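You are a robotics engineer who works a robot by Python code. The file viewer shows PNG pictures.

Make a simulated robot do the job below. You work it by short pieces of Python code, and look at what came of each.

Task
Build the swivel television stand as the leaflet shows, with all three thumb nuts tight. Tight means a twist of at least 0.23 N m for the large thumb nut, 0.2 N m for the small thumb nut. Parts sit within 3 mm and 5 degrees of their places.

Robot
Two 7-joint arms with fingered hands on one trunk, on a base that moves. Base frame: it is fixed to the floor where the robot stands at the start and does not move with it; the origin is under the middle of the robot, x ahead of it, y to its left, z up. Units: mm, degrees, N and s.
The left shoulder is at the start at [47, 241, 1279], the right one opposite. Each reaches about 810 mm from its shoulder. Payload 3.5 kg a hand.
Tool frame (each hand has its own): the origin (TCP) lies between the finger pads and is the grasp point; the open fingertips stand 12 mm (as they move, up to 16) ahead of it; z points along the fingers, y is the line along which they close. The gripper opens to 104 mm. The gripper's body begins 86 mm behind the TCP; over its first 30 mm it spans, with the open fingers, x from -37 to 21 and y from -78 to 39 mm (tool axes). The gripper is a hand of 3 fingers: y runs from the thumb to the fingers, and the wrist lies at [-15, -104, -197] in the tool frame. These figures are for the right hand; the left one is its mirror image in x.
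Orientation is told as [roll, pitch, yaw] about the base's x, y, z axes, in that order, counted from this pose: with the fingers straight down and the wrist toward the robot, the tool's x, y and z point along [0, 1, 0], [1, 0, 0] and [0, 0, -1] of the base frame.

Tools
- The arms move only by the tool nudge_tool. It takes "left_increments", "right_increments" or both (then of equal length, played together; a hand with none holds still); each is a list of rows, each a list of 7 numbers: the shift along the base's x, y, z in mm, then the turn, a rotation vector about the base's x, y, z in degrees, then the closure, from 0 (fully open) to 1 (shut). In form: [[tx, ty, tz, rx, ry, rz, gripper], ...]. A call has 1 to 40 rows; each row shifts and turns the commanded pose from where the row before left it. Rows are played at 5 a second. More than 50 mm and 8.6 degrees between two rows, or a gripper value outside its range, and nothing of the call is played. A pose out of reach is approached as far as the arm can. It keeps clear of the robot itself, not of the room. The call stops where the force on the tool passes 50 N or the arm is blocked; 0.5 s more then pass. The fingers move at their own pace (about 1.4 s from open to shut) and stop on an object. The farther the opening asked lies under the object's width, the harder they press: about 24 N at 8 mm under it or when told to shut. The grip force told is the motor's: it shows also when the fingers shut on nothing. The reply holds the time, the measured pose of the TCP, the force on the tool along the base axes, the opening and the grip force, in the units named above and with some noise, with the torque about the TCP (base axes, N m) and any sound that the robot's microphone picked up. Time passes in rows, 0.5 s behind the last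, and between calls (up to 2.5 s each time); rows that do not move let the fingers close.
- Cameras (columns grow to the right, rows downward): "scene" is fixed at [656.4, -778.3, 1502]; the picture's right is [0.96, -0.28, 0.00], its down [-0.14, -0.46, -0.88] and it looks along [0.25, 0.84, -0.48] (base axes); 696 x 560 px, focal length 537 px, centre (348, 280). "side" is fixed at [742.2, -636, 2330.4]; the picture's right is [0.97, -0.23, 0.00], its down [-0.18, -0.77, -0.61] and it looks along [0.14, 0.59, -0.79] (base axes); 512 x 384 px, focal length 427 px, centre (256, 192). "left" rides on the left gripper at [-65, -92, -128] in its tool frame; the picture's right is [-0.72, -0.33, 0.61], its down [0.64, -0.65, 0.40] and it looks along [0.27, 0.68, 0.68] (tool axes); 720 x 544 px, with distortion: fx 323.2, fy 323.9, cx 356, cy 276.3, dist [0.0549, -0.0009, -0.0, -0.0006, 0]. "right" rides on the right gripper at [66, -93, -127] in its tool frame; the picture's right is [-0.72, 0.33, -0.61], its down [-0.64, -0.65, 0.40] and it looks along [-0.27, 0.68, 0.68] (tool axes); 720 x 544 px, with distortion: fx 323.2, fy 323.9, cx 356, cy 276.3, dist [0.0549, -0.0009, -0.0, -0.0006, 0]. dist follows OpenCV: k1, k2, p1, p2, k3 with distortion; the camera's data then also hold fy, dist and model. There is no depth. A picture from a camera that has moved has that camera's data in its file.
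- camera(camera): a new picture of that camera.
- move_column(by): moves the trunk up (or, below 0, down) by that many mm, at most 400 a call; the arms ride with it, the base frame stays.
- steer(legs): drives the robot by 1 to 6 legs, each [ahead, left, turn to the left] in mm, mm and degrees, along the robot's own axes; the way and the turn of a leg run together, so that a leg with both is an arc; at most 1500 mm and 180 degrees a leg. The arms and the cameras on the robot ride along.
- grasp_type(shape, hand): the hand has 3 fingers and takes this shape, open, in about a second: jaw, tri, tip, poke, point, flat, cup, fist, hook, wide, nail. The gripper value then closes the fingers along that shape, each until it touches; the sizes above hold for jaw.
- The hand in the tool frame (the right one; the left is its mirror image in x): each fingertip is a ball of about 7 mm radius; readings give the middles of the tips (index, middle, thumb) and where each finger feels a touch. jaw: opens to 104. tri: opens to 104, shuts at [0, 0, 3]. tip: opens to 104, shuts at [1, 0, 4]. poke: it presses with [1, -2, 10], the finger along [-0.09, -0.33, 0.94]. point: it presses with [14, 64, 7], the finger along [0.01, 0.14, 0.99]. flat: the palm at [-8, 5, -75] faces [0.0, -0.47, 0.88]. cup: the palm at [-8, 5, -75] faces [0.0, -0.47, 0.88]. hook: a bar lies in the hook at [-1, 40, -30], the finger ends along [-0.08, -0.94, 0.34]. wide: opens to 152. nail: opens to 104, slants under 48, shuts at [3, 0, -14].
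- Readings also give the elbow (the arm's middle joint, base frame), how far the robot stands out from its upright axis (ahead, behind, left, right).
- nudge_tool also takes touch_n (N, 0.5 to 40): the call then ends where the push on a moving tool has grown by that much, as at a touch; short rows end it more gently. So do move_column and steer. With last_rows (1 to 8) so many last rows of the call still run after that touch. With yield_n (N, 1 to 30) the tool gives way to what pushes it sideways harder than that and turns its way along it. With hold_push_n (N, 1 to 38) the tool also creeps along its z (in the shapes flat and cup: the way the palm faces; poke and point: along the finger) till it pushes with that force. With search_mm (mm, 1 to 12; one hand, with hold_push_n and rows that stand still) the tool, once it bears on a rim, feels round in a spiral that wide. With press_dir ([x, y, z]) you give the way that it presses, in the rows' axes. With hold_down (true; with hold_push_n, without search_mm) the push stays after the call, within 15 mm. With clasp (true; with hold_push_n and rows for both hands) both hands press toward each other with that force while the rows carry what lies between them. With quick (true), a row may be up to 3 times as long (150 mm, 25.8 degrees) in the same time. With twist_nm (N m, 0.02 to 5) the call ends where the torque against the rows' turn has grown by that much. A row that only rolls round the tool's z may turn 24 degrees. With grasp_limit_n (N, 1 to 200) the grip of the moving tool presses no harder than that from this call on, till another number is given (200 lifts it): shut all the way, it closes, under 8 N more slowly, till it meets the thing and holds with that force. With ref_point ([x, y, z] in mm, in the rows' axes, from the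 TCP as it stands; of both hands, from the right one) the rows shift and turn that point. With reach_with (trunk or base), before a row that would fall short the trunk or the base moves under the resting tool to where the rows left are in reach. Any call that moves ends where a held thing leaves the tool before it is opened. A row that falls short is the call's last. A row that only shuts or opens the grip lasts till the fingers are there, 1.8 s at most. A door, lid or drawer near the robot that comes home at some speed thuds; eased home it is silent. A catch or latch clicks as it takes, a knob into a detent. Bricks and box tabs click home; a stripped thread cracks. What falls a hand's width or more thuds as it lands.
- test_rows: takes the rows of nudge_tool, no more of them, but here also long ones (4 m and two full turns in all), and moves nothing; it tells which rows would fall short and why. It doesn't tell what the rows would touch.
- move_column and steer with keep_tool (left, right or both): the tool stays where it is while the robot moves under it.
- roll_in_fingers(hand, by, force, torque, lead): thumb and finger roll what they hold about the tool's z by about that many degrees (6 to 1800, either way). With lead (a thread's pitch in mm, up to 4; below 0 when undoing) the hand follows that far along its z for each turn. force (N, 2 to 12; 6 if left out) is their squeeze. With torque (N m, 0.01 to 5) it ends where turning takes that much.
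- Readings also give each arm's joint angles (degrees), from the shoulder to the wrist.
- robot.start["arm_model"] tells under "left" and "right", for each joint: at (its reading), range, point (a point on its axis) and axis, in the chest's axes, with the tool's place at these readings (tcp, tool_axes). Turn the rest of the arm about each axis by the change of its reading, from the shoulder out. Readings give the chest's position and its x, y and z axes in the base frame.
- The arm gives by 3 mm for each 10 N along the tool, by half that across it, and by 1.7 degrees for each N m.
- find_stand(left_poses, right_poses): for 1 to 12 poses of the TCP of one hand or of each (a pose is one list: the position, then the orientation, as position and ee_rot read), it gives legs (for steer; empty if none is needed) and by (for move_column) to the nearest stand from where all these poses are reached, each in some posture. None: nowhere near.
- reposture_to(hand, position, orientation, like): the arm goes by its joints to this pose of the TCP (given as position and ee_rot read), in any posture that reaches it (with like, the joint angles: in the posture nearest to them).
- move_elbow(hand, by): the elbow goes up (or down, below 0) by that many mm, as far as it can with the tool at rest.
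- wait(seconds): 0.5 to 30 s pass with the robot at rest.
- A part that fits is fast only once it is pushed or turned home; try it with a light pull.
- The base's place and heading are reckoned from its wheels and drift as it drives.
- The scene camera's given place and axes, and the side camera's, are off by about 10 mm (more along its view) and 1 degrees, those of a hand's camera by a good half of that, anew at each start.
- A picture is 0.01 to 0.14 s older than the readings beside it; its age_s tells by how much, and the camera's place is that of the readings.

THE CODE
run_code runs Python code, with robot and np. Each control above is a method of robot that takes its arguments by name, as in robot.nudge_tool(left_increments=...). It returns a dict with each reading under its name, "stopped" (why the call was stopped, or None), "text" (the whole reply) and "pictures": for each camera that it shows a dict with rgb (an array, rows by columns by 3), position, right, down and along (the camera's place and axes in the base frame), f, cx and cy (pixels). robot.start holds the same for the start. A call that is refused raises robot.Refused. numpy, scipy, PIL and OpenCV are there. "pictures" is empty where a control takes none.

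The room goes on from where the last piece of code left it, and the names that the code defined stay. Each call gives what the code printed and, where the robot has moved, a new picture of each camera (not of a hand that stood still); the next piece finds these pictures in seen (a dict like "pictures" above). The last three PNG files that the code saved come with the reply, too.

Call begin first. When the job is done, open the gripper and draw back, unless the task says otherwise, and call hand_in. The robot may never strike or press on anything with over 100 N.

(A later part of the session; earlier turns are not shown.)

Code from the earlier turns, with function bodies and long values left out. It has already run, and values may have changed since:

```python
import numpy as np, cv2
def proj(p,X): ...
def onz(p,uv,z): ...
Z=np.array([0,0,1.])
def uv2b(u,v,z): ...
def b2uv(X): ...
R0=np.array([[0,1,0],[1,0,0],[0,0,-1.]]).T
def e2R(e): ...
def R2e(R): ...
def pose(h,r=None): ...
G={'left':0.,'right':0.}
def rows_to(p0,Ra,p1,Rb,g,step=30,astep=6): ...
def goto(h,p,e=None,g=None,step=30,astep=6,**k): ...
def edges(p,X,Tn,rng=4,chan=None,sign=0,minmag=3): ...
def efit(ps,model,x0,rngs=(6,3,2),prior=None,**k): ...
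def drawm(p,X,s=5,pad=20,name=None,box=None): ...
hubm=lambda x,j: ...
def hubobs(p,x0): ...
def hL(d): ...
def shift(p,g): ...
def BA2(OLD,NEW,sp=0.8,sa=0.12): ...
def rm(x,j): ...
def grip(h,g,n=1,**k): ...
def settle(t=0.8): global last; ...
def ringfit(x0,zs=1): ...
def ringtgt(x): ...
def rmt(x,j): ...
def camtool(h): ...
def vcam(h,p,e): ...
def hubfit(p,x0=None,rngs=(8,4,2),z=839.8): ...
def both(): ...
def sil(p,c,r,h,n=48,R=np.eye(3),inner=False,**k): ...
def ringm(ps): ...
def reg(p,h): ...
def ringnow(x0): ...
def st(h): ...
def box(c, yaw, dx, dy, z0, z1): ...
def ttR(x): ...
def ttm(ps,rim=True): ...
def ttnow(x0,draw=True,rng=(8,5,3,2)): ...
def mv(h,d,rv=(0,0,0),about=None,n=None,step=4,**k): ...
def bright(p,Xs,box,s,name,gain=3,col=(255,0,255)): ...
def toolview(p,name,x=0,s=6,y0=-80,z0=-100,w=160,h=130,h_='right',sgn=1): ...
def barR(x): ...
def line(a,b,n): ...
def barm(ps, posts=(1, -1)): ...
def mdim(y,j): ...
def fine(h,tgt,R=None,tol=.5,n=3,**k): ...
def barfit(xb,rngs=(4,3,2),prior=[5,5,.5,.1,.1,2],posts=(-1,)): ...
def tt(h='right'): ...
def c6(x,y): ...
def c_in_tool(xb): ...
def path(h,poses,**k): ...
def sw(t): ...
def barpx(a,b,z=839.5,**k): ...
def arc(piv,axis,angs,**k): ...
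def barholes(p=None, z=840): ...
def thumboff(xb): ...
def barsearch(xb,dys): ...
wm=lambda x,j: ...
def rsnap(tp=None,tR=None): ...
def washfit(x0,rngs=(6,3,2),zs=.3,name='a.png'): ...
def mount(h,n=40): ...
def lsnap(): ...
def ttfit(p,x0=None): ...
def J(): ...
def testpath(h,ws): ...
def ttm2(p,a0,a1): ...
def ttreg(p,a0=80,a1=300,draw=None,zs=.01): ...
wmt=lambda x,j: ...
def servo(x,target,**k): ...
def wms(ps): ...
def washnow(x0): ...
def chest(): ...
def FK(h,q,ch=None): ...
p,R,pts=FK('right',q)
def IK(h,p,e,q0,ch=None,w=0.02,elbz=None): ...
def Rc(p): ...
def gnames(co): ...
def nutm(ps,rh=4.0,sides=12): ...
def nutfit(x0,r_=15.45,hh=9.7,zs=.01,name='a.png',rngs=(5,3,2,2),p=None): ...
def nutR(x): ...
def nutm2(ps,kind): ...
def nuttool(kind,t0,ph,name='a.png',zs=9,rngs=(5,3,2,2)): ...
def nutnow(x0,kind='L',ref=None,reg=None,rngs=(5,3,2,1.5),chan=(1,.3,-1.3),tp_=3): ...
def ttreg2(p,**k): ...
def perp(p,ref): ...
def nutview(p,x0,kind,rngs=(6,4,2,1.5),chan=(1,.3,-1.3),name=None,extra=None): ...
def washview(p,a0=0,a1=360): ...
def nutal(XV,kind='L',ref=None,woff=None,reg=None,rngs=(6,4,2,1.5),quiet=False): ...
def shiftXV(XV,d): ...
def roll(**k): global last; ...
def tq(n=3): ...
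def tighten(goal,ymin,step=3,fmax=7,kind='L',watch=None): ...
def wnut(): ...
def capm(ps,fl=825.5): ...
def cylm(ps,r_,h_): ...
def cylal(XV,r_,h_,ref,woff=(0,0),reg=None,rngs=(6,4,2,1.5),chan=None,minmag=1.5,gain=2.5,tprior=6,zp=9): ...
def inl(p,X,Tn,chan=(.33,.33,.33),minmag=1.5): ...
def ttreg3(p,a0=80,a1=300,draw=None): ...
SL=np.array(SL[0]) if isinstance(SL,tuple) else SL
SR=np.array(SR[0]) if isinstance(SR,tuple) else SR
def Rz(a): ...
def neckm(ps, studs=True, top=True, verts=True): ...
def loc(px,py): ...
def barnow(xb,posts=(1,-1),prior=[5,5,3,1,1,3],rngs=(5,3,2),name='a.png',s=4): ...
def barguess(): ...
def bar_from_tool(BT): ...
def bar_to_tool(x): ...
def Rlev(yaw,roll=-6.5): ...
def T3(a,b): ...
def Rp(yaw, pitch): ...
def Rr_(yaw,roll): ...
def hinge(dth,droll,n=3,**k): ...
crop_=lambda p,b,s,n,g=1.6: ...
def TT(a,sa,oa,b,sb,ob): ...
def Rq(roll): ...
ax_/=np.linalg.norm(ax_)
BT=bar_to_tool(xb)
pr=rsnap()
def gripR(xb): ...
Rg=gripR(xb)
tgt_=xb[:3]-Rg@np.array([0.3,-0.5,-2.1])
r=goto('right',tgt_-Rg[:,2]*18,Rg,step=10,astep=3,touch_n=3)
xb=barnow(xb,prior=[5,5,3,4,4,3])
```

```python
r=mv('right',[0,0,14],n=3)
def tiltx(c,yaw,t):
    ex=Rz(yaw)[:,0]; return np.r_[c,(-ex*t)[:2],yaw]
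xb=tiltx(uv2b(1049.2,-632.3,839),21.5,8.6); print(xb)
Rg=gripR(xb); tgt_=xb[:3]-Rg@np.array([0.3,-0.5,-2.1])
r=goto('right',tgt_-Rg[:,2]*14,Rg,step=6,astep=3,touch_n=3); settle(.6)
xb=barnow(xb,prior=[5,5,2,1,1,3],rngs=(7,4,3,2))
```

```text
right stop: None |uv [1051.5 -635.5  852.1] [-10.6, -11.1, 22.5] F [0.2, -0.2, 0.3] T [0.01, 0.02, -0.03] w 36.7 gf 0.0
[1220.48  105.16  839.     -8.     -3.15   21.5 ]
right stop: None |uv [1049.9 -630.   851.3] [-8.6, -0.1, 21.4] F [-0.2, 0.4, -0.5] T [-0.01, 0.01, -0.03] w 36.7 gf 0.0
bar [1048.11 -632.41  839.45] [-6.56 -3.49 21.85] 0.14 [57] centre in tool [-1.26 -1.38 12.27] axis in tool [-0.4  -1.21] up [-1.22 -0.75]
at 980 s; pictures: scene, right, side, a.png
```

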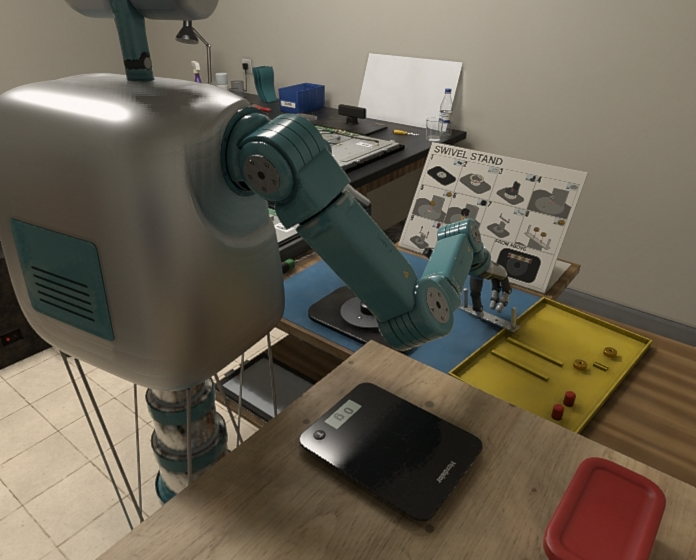

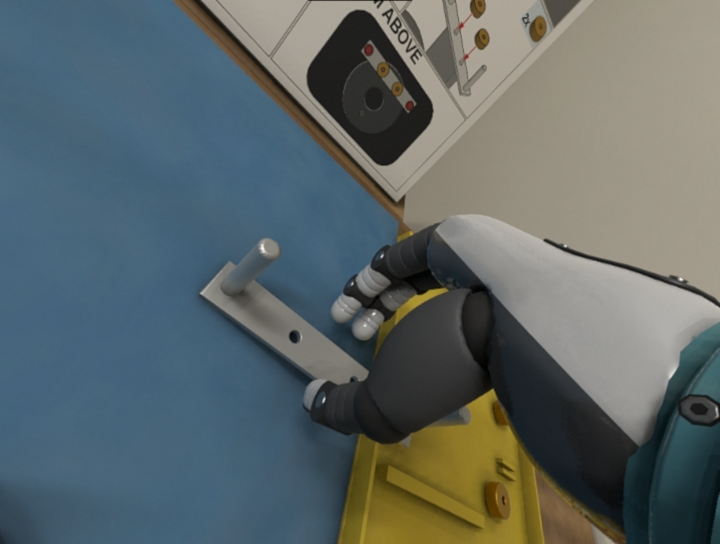

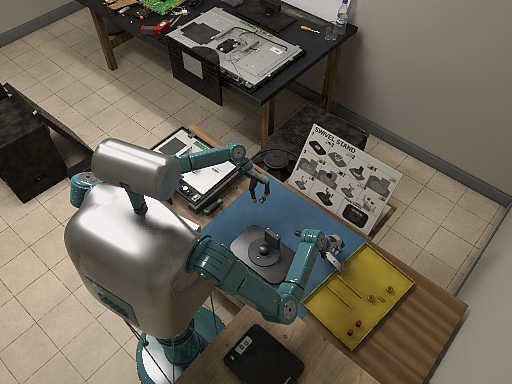

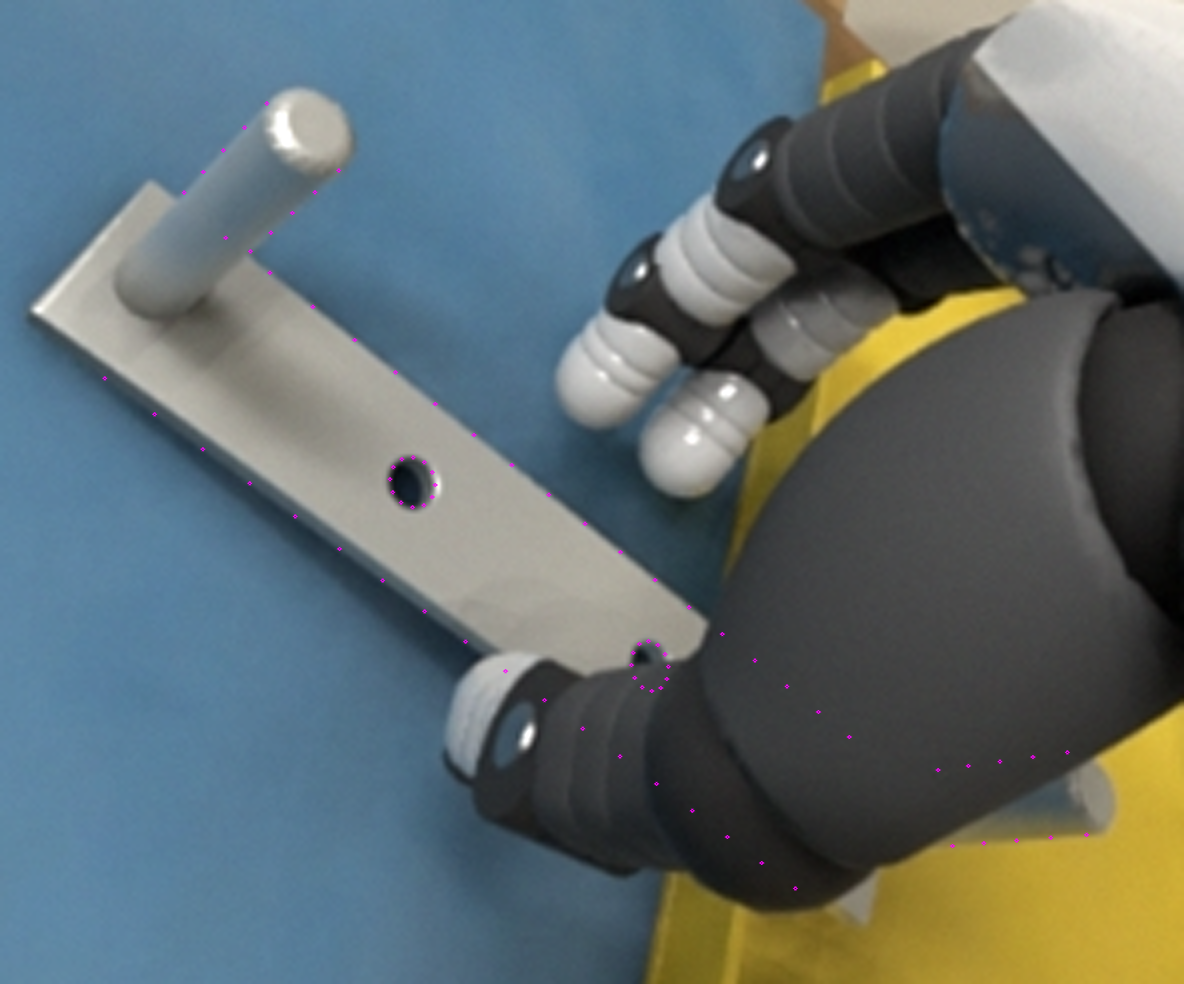

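```python
tp,tR=pose('right')
r=mv('right',tR@np.array([-1.6,-0.9,14.4]),rv=tR[:,1]*0.7,n=9,touch_n=2.5); settle(.6); tt()
xb=barnow(xb,prior=[5,5,2,1,1,3])
```

```text
right stop: None |uv [1048.9 -632.7  835.9] [-8.3, 0.3, 21.4] F [-0.7, 0.6, -0.9] T [0.03, 0.01, -0.01] w 36.7 gf 0.1
tips [[8.1, 25.3, 3.1], [-9.6, 24.9, 4.4], [0.6, -25.6, 2.6]] touch None meanF [0.24, -0.19, -0.05]
bar [1048.7  -631.46  839.26] [-6.48 -3.5  21.84] 0.1 [58] centre in tool [ 0.8  -0.63 -3.2 ] axis in tool [-0.35 -0.99] up [-0.99 -1.19]
at 983 s; pictures: scene, right, side, a.png
```

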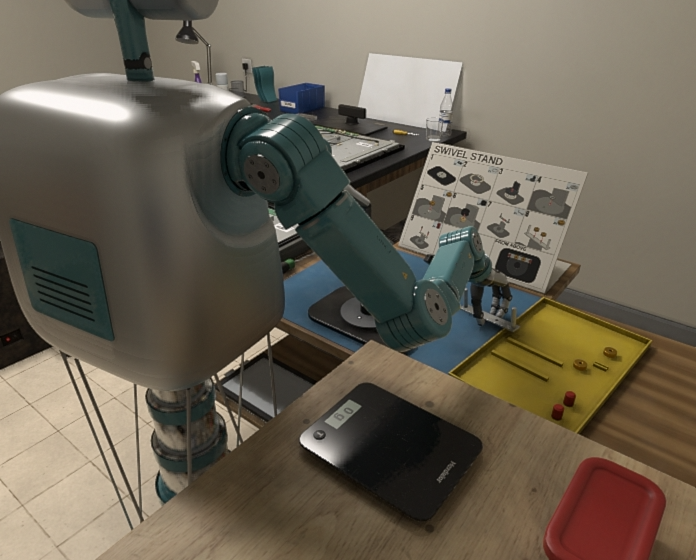

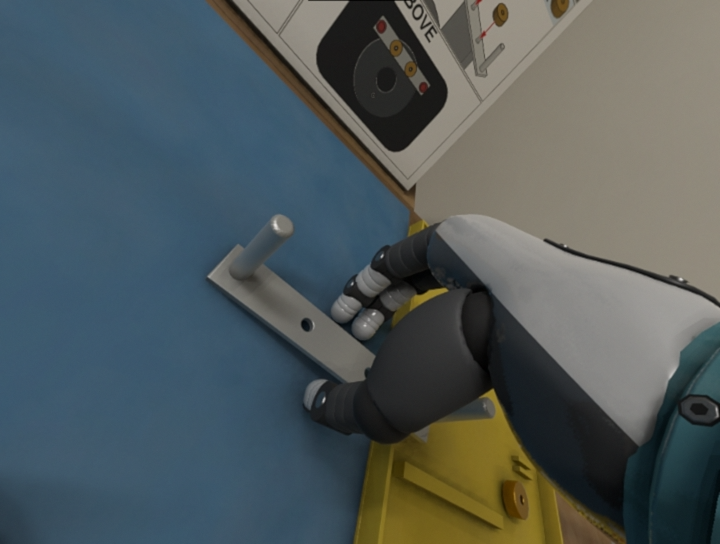

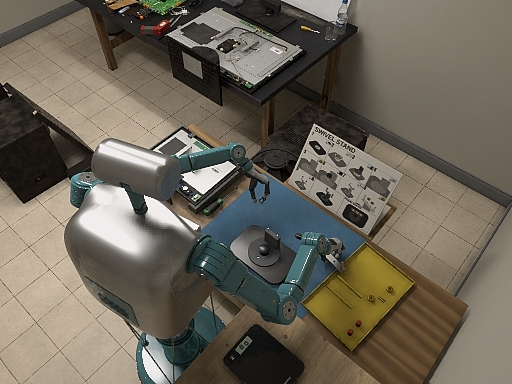

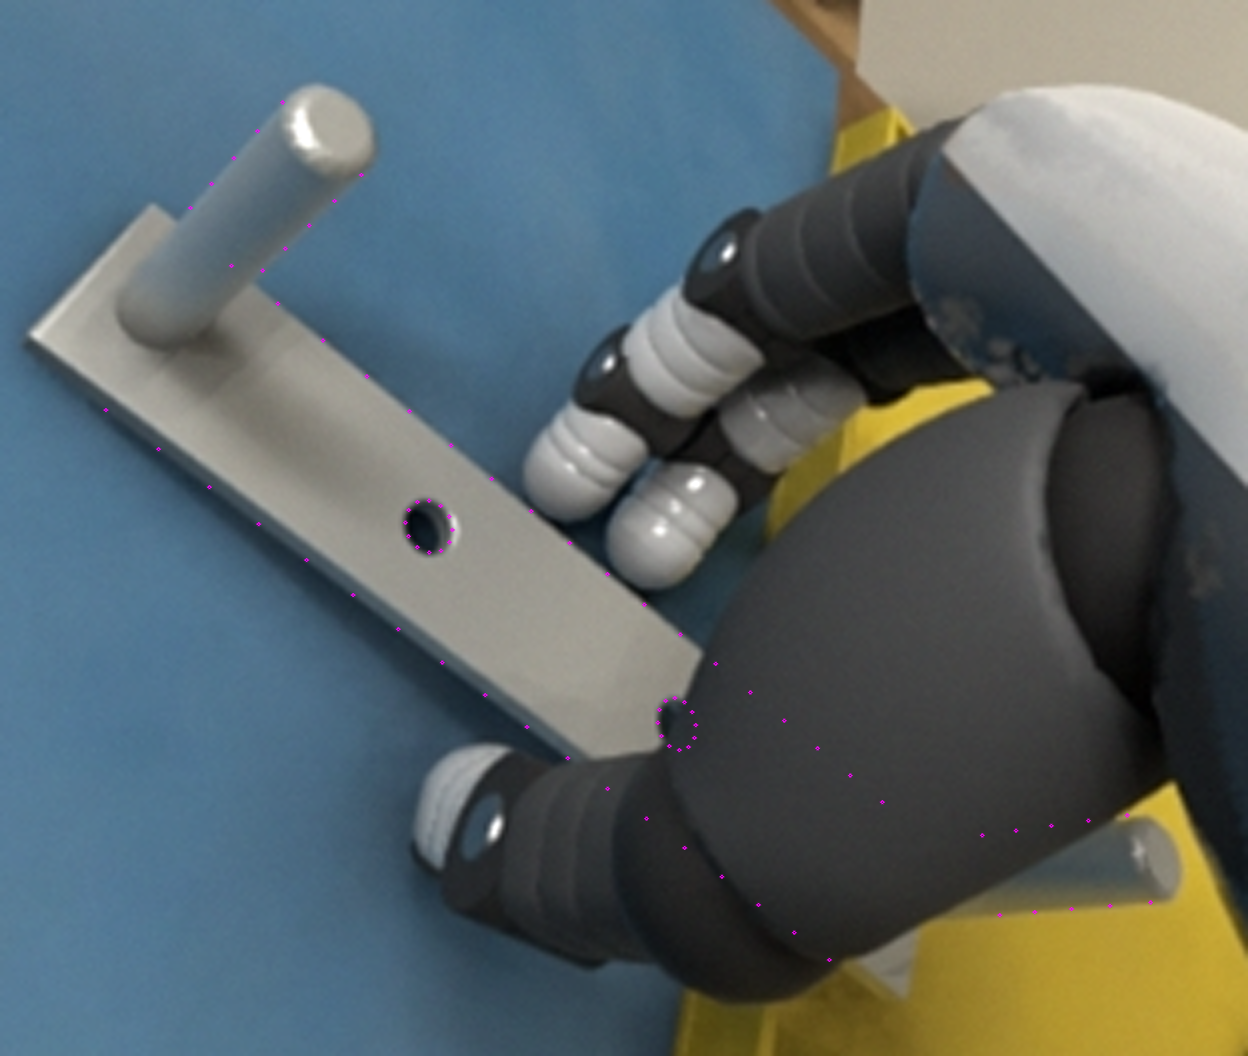

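```python
import inspect
tp,tR=pose('right')
mv('right',-tR[:,2]*0.6)
grip('right',1.0,1,grasp_limit_n=6); tt()
grip('right',1.0,3,grasp_limit_n=6); tt()
xb=barnow(xb,prior=[2,2,2,.5,.5,2],rngs=(4,2))
```

```text
right stop: None |uv [1048.4 -632.6  836.8] [-8.3, 0.3, 21.4] F [-0.6, 0.1, -0.4] T [0.01, 0.0, 0.03] w 36.7 gf 0.1
right stop: None |uv [1048.3 -632.7  836.8] [-8.3, 0.3, 21.4] F [-0.2, -0.2, 0.1] T [-0.01, -0.01, 0.02] w 21.2 gf 6.1
tips [[9.0, 17.7, 3.8], [-9.3, 15.2, 4.5], [-0.1, -18.4, 3.0]] touch [[8.9, 11.1, 3.8], [-9.2, 10.7, 4.5], [-0.2, -12.5, 2.3]] meanF [0.05, -0.03, 0.17]
right stop: None |uv [1048.5 -632.8  836.9] [-8.3, 0.3, 21.4] F [0.0, 0.5, 0.5] T [0.0, 0.0, 0.0] w 20.2 gf 6.1
tips [[8.6, 15.7, 3.6], [-9.3, 15.2, 4.5], [-0.1, -18.4, 3.0]] touch [[7.8, 11.1, 3.7], [-8.4, 10.4, 3.7], [0.0, -13.4, 2.4]] meanF [0.38, 0.11, 0.71]
bar [1048.18 -631.75  838.51] [-7.86 -3.55 20.17] 0.49 [55] centre in tool [ 0.64 -0.6  -1.71] axis in tool [1.3  0.29] up [ 0.31 -0.73]
at 986 s; pictures: scene, right, side, a.png
```

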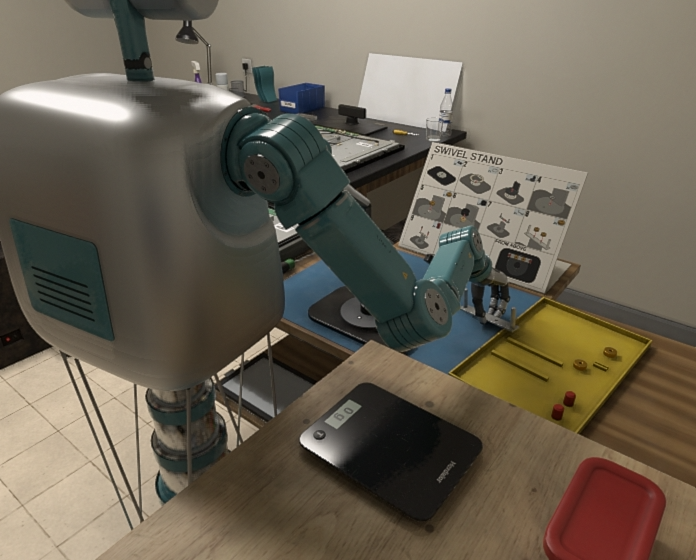

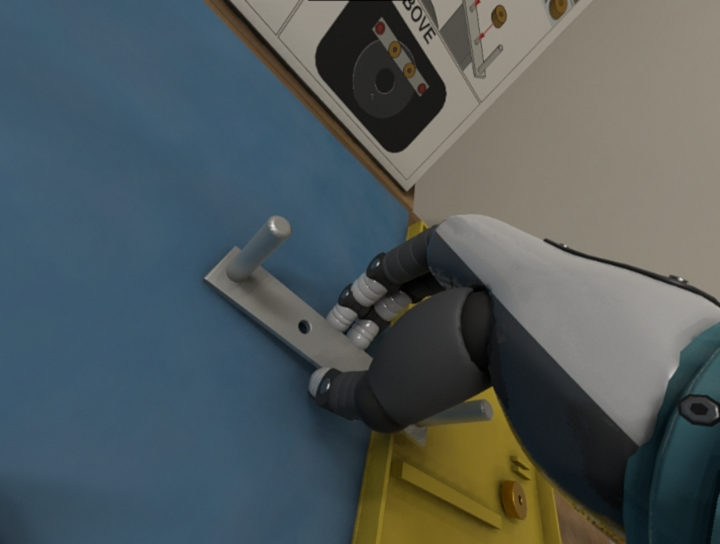

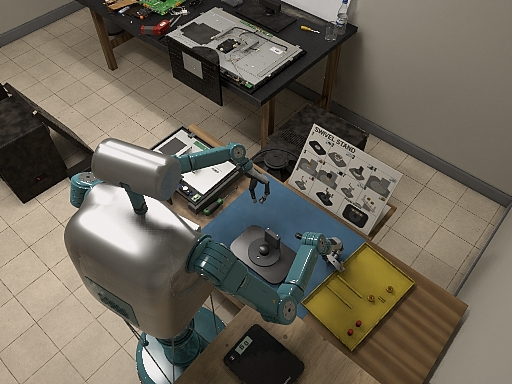

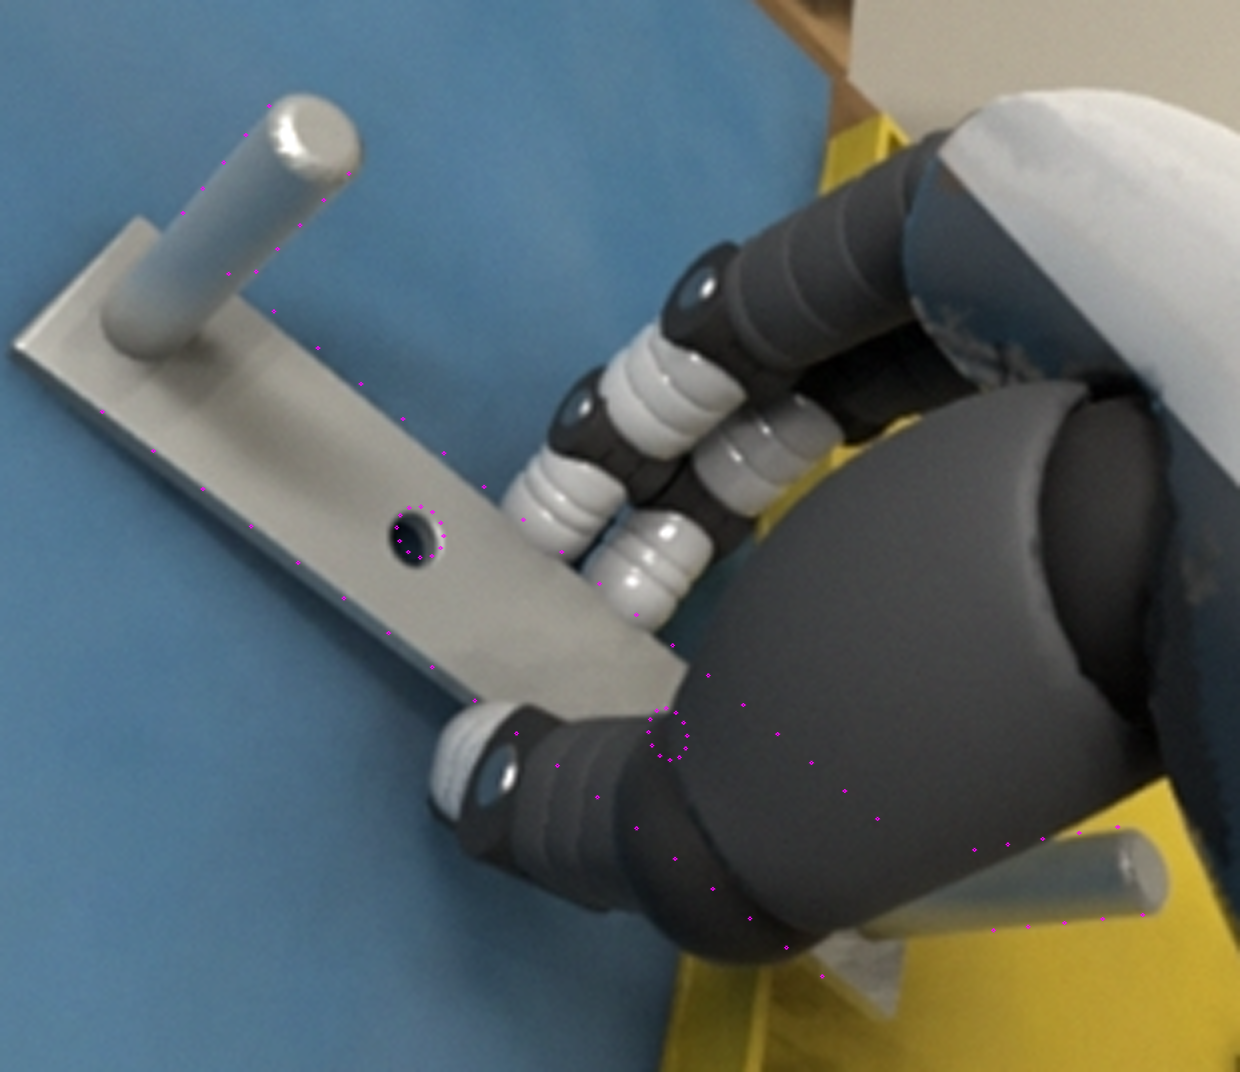

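```python
grip('right',1.0,3,grasp_limit_n=13); tt()
mv('right',(0,0,5),n=3); settle(.8); tt()
xb=barnow(xb+np.r_[0,0,5,0,0,0],prior=[3,3,3,2,2,3],rngs=(5,3,2))
```

```text
right stop: None |uv [1048.4 -632.7  836.7] [-8.3, 0.3, 21.4] F [-0.2, 0.5, -0.1] T [0.0, -0.01, 0.0] w 19.2 gf 12.9
tips [[9.3, 15.4, 3.3], [-9.0, 14.8, 4.4], [-0.2, -18.3, 3.1]] touch [[9.1, 11.2, 4.4], [-8.8, 10.7, 4.3], [-0.1, -13.3, 3.0]] meanF [0.32, 0.4, 0.2]
right stop: None |uv [1049.8 -632.6  842.2] [-8.3, 0.3, 21.4] F [0.0, 0.6, -0.6] T [0.01, -0.04, 0.02] w 19.0 gf 13.1
tips [[8.9, 14.9, 3.7], [-8.2, 15.6, 4.3], [-0.5, -19.0, 2.9]] touch [[9.1, 9.7, 4.7], [-8.1, 11.0, 3.5], [0.1, -13.1, 3.0]] meanF [0.2, -0.03, -1.44]
bar [1048.46 -630.26  843.52] [-8.69 -3.28 21.43] 0.18 [58] centre in tool [ 1.32 -2.01 -1.41] axis in tool [0.01 0.99] up [ 0.99 -0.18]
at 988 s; pictures: scene, right, side, a.png
```

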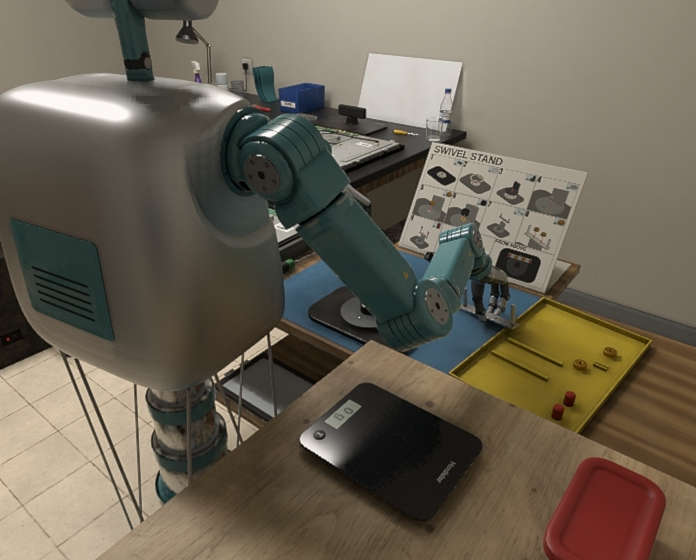

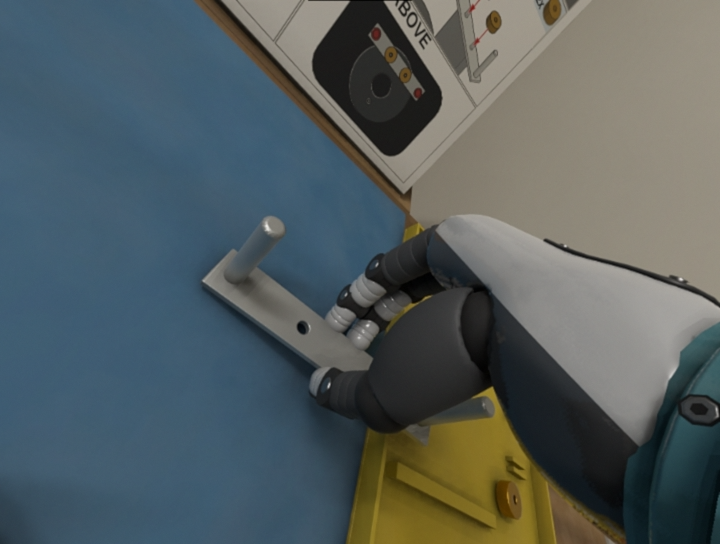

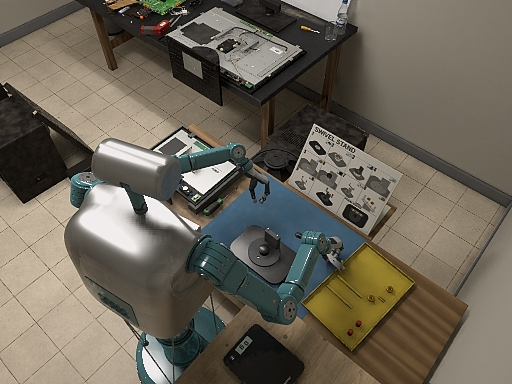

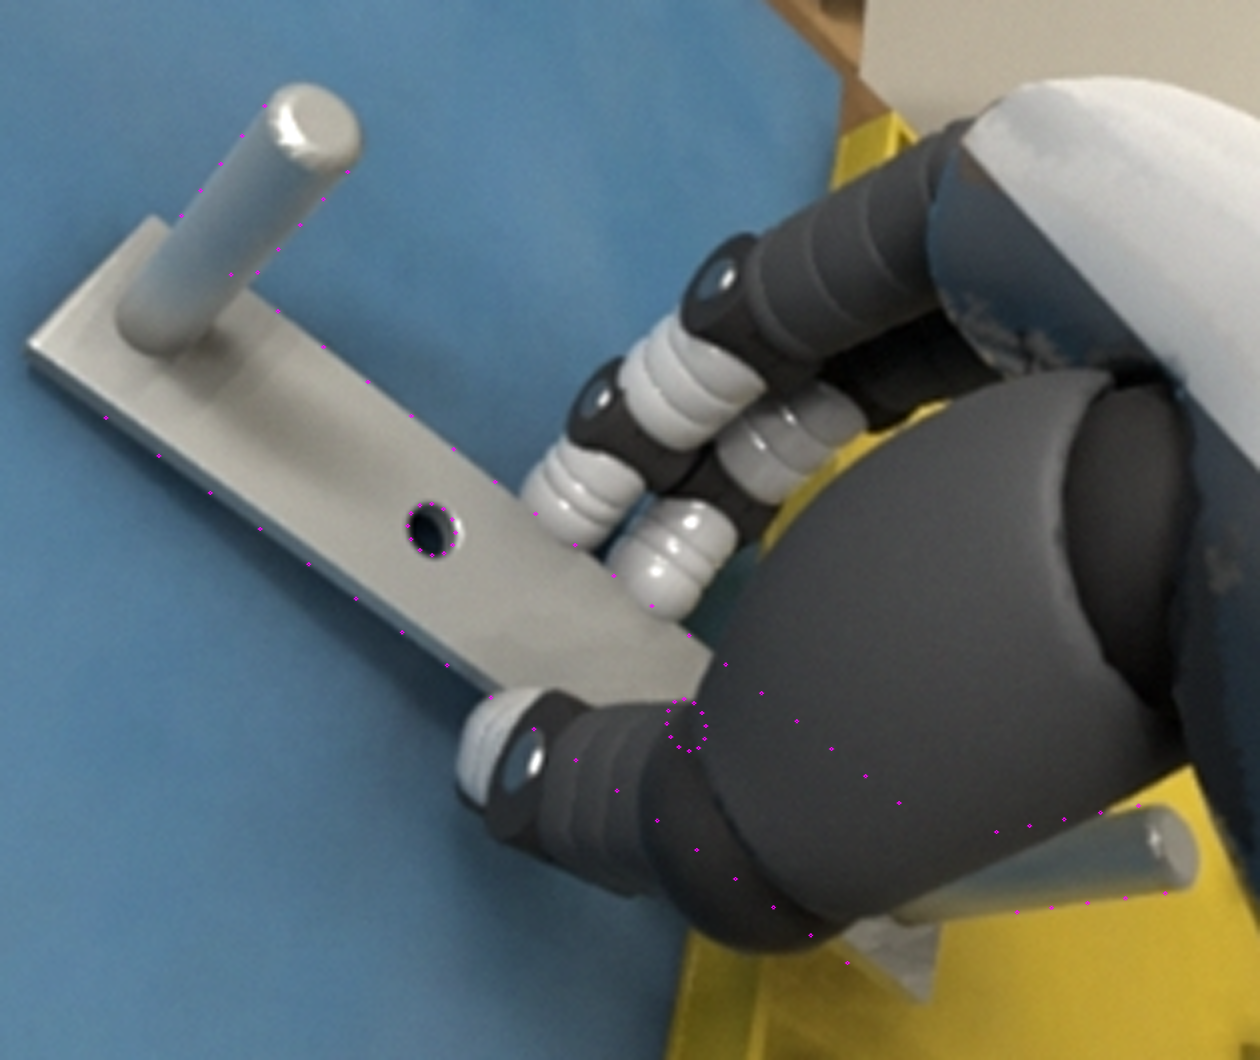

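```python
BT=bar_to_tool(xb)
for i in range(2):
    settle(10); tt()
    xb=barnow(bar_from_tool(BT),prior=[3,3,3,2,2,3],rngs=(5,3,2))
```

```text
tips [[8.9, 14.9, 3.7], [-8.2, 15.6, 4.3], [1.4, -18.2, 2.7]] touch [[9.3, 11.0, 3.9], [-7.8, 11.8, 4.4], [1.0, -12.7, 3.0]] meanF [0.08, 0.03, -1.6]
bar [1048.53 -630.    843.53] [-8.94 -3.4  20.68] 0.14 [58] centre in tool [ 1.59 -2.01 -1.46] axis in tool [0.76 1.26] up [ 1.26 -0.2 ]
tips [[9.4, 14.9, 3.3], [-9.3, 15.2, 3.8], [0.5, -18.0, 2.5]] touch [[9.0, 11.0, 4.0], [-9.7, 10.5, 3.6], [0.3, -12.7, 3.4]] meanF [-0.04, 0.01, -1.57]
bar [1048.46 -630.44  843.8 ] [-6.89 -3.25 20.81] 0.12 [58] centre in tool [ 1.11 -1.97 -1.66] axis in tool [ 0.66 -0.7 ] up [-0.69 -0.81]
at 1008 s; pictures: scene, side, a.png
```

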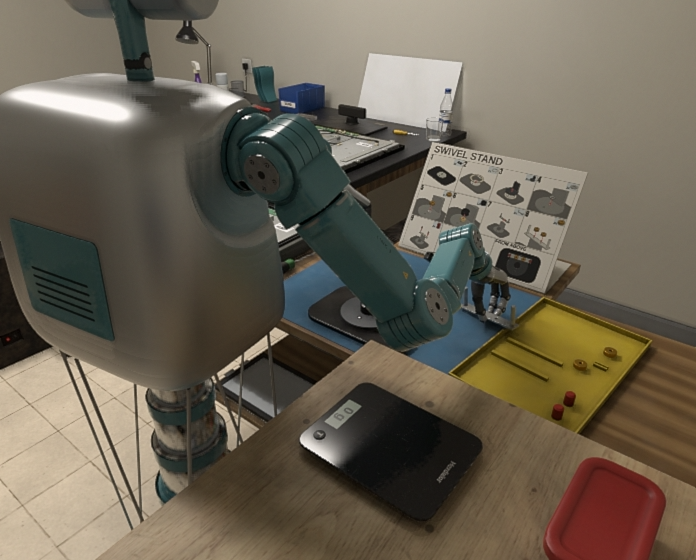

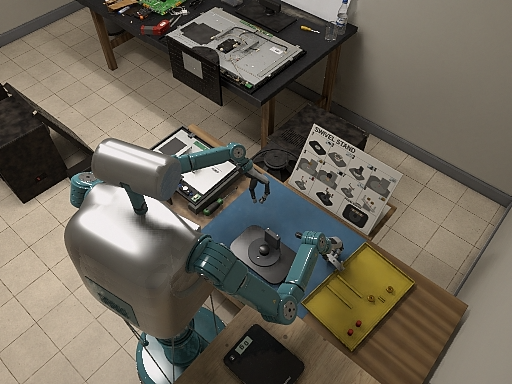

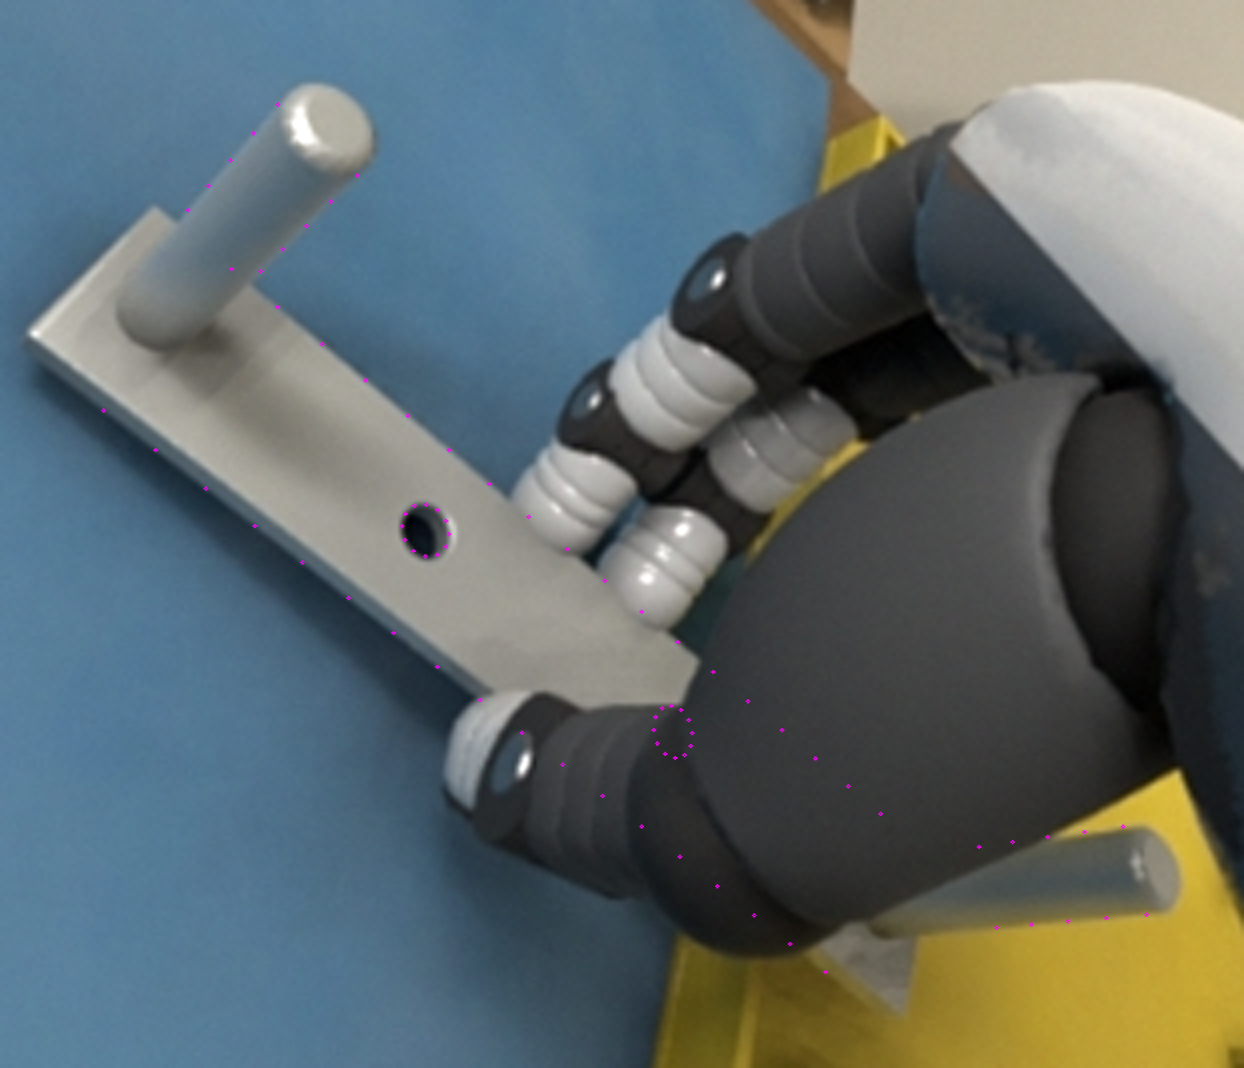

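```python
BT=bar_to_tool(xb)
tp,tR=pose('right')
goto('right',tp+np.array([0,0,11.]),[0,0,21.4],step=4,astep=2); settle(.8); tt()
xb=barnow(bar_from_tool(BT),prior=[3,3,3,2,2,3],rngs=(5,3,2))
PL0=lsnap()
print(proj(PL0,SL),proj(PL0,SR))
bright(PL0,[SL,SR],(520,150,680,310),6,'b.png',gain=2)
```

```text
right stop: None |uv [1048.5 -633.   853.6] [0.3, -0.4, 21.5] F [-0.2, -0.1, -1.8] T [-0.02, -0.01, 0.04] w 19.0 gf 13.2
tips [[9.4, 14.9, 3.3], [-9.3, 15.2, 3.8], [0.5, -18.0, 2.5]] touch [[9.0, 10.6, 2.1], [-8.6, 11.3, 4.3], [0.7, -13.0, 3.2]] meanF [-0.04, -0.33, -1.55]
bar [1047.08 -631.39  855.22] [ 1.72 -0.58 21.16] 0.11 [59] centre in tool [ 1.04 -1.92 -1.53] axis in tool [ 0.43 -1.19] up [-1.19 -0.87]
[[580.2  240.42]] [[603.26 188.03]]
at 1010 s; pictures: scene, right, side, a.png, b.png
```

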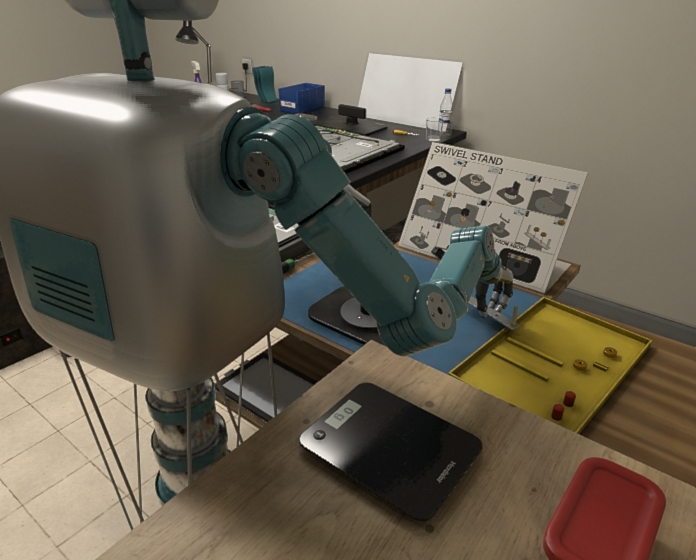

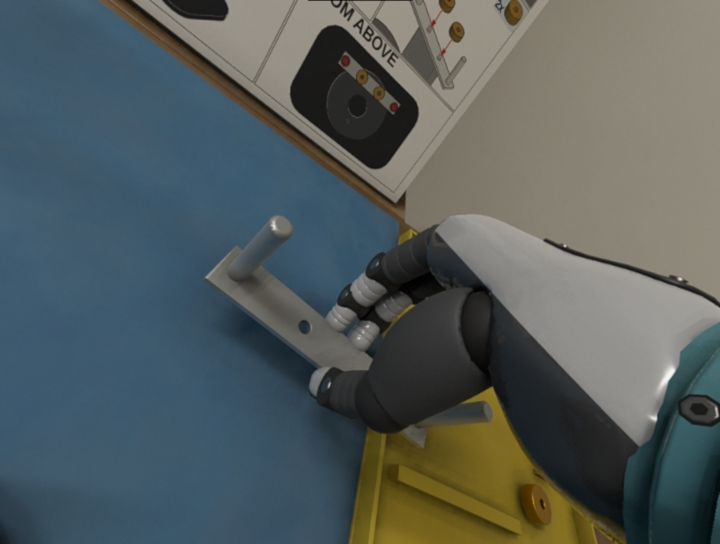

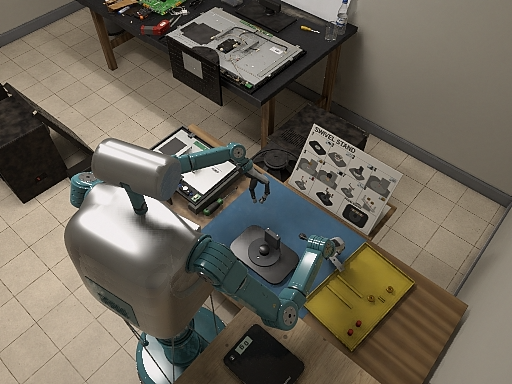

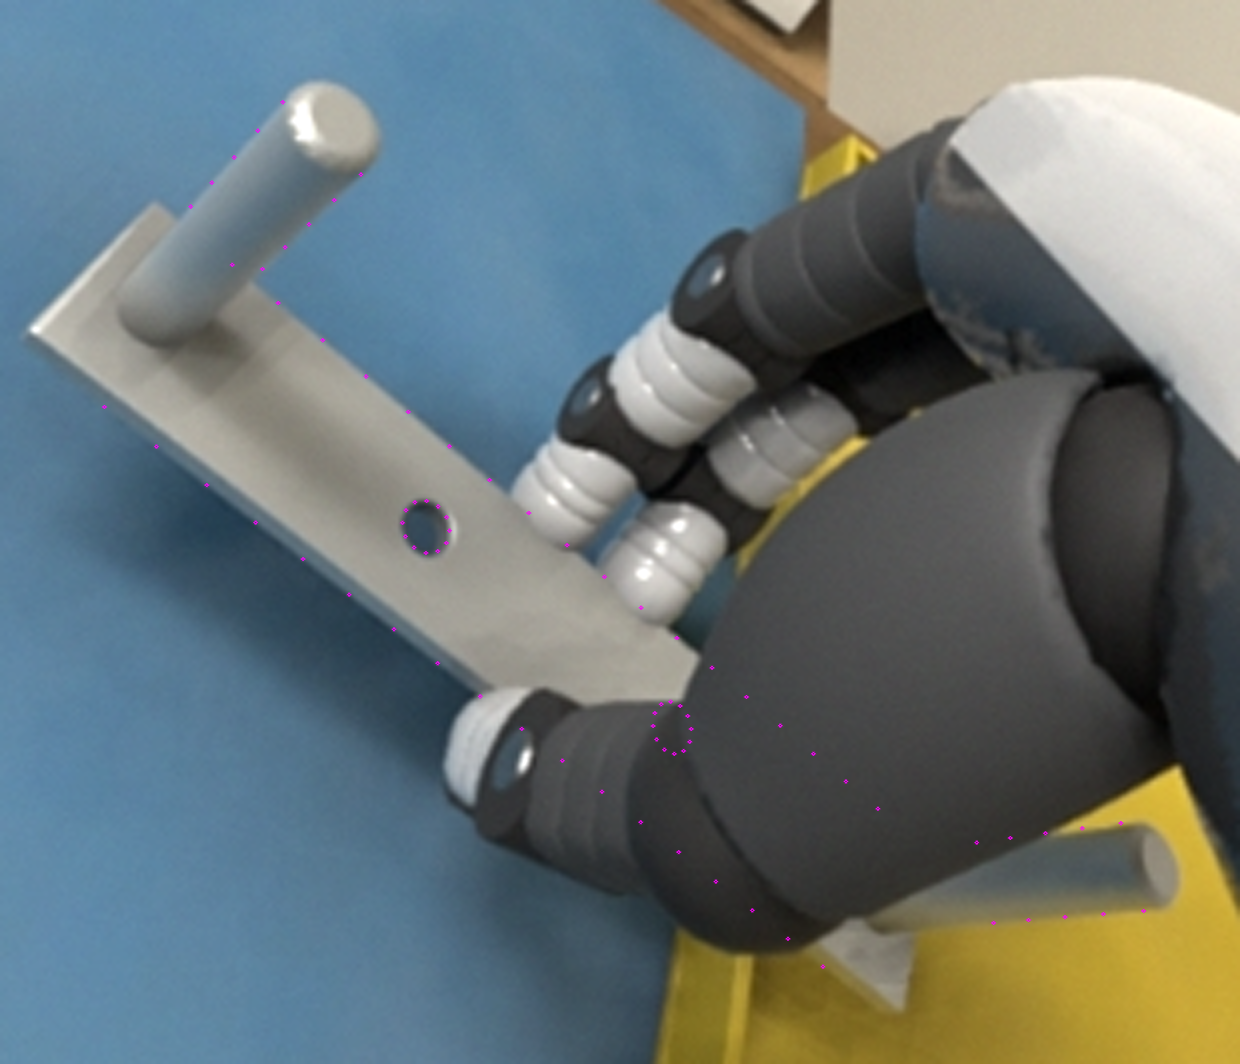

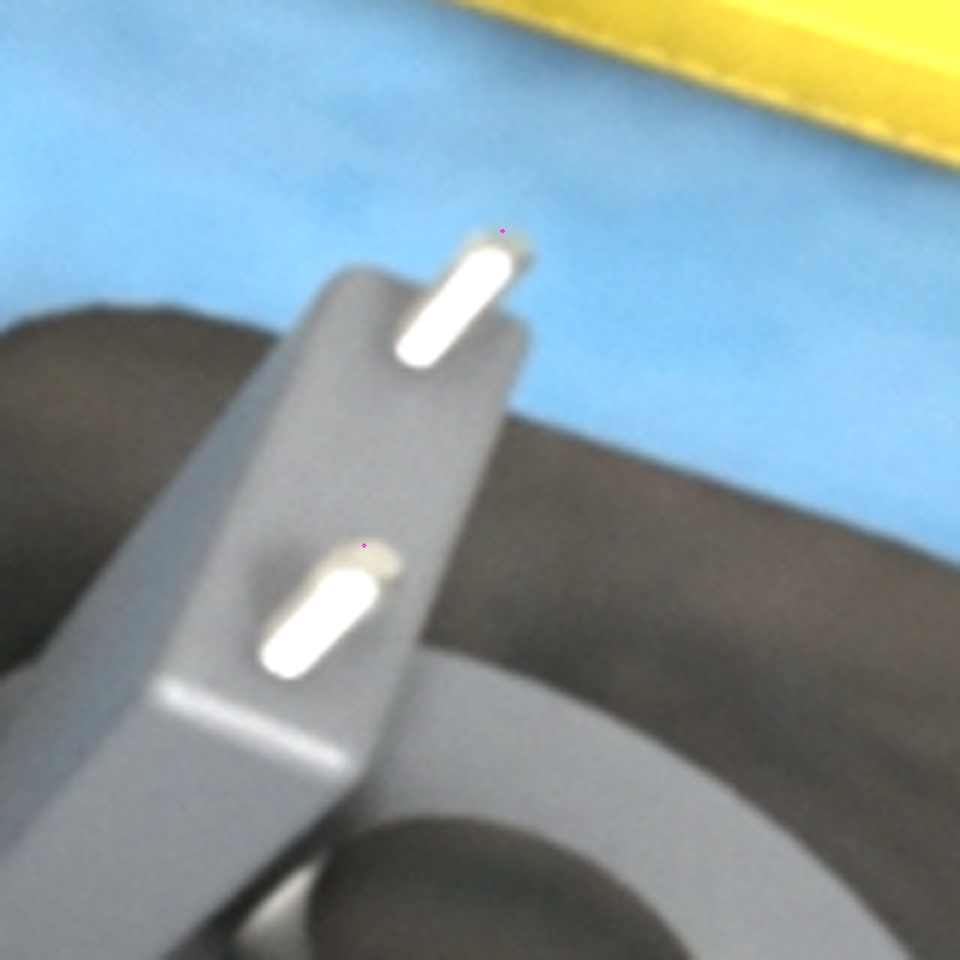

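```python
BT=bar_to_tool(xb)
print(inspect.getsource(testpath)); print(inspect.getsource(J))
J('right')
tp,tR=pose('right')
pts=[(uv2b(1040,-540,862),[0,0,28]),(uv2b(1020,-490,962),[0,0,33]),(uv2b(939,-426,962),[0,0,35.5]),(uv2b(939,-426,930),[0,0,35.5])]
rows=[];p0,R0=tp,tR
for p,e in pts:
    rows+=rows_to(p0,R0,p,e2R(e),1.0,40,6); p0,R0=p,e2R(e)
r=robot.test_rows(right_increments=[[float(x) for x in w] for w in rows]); print(r['text'])
```

```text
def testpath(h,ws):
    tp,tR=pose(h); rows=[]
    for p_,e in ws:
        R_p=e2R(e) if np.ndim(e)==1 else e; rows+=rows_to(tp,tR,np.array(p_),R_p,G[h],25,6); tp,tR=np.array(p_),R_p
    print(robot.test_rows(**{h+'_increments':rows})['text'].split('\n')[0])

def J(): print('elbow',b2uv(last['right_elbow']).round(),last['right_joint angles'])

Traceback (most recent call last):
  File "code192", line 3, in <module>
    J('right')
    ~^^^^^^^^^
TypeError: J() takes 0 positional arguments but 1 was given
at 1010 s; pictures: none, as the robot has not moved
```

```python
J()
pts=[(uv2b(1040,-540,862),[0,0,28]),(uv2b(1020,-490,962),[0,0,33]),(uv2b(939,-426,962),[0,0,35.5]),(uv2b(939,-426,930),[0,0,35.5])]
testpath('right',pts)
```

```text
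elbow [ 668. -672. 1047.] [10.1, 38.3, -3.4, 91.9, 19.6, -62.7, 32.9]
every row is in reach
at 1010 s; pictures: scene, side
```

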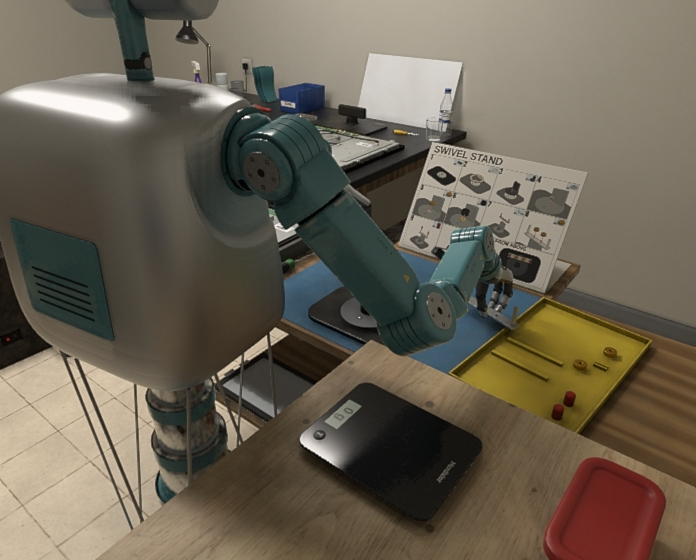

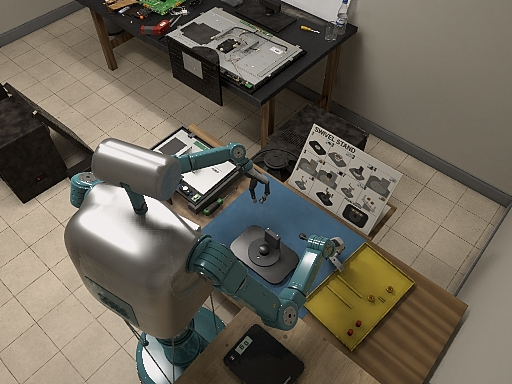

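```python
goto('right',uv2b(1042,-545,854),[-1,0,28],step=10,astep=2); settle(.6); tt()
xb=barnow(bar_from_tool(BT),prior=[3,3,3,2,2,3],rngs=(5,3,2)); J()
```

```text
right stop: None |uv [1042.5 -543.1  853.4] [-0.7, 0.0, 27.9] F [0.3, 0.5, -1.7] T [0.02, 0.01, 0.0] w 19.0 gf 12.9
tips [[9.4, 14.9, 3.3], [-9.3, 15.2, 3.8], [0.5, -18.0, 2.5]] touch [[8.7, 11.0, 3.1], [-8.5, 11.5, 3.5], [-0.4, -13.1, 2.5]] meanF [-0.17, 0.36, -1.22]
bar [1040.6  -542.34  854.71] [ 0.73 -0.6  27.45] 0.16 [56] centre in tool [ 1.03 -2.   -1.62] axis in tool [ 0.45 -1.07] up [-1.07 -0.87]
elbow [ 676. -644. 1032.] [13.3, 33.0, -12.0, 97.9, 13.2, -68.4, 35.3]
at 1013 s; pictures: scene, right, side, a.png
```

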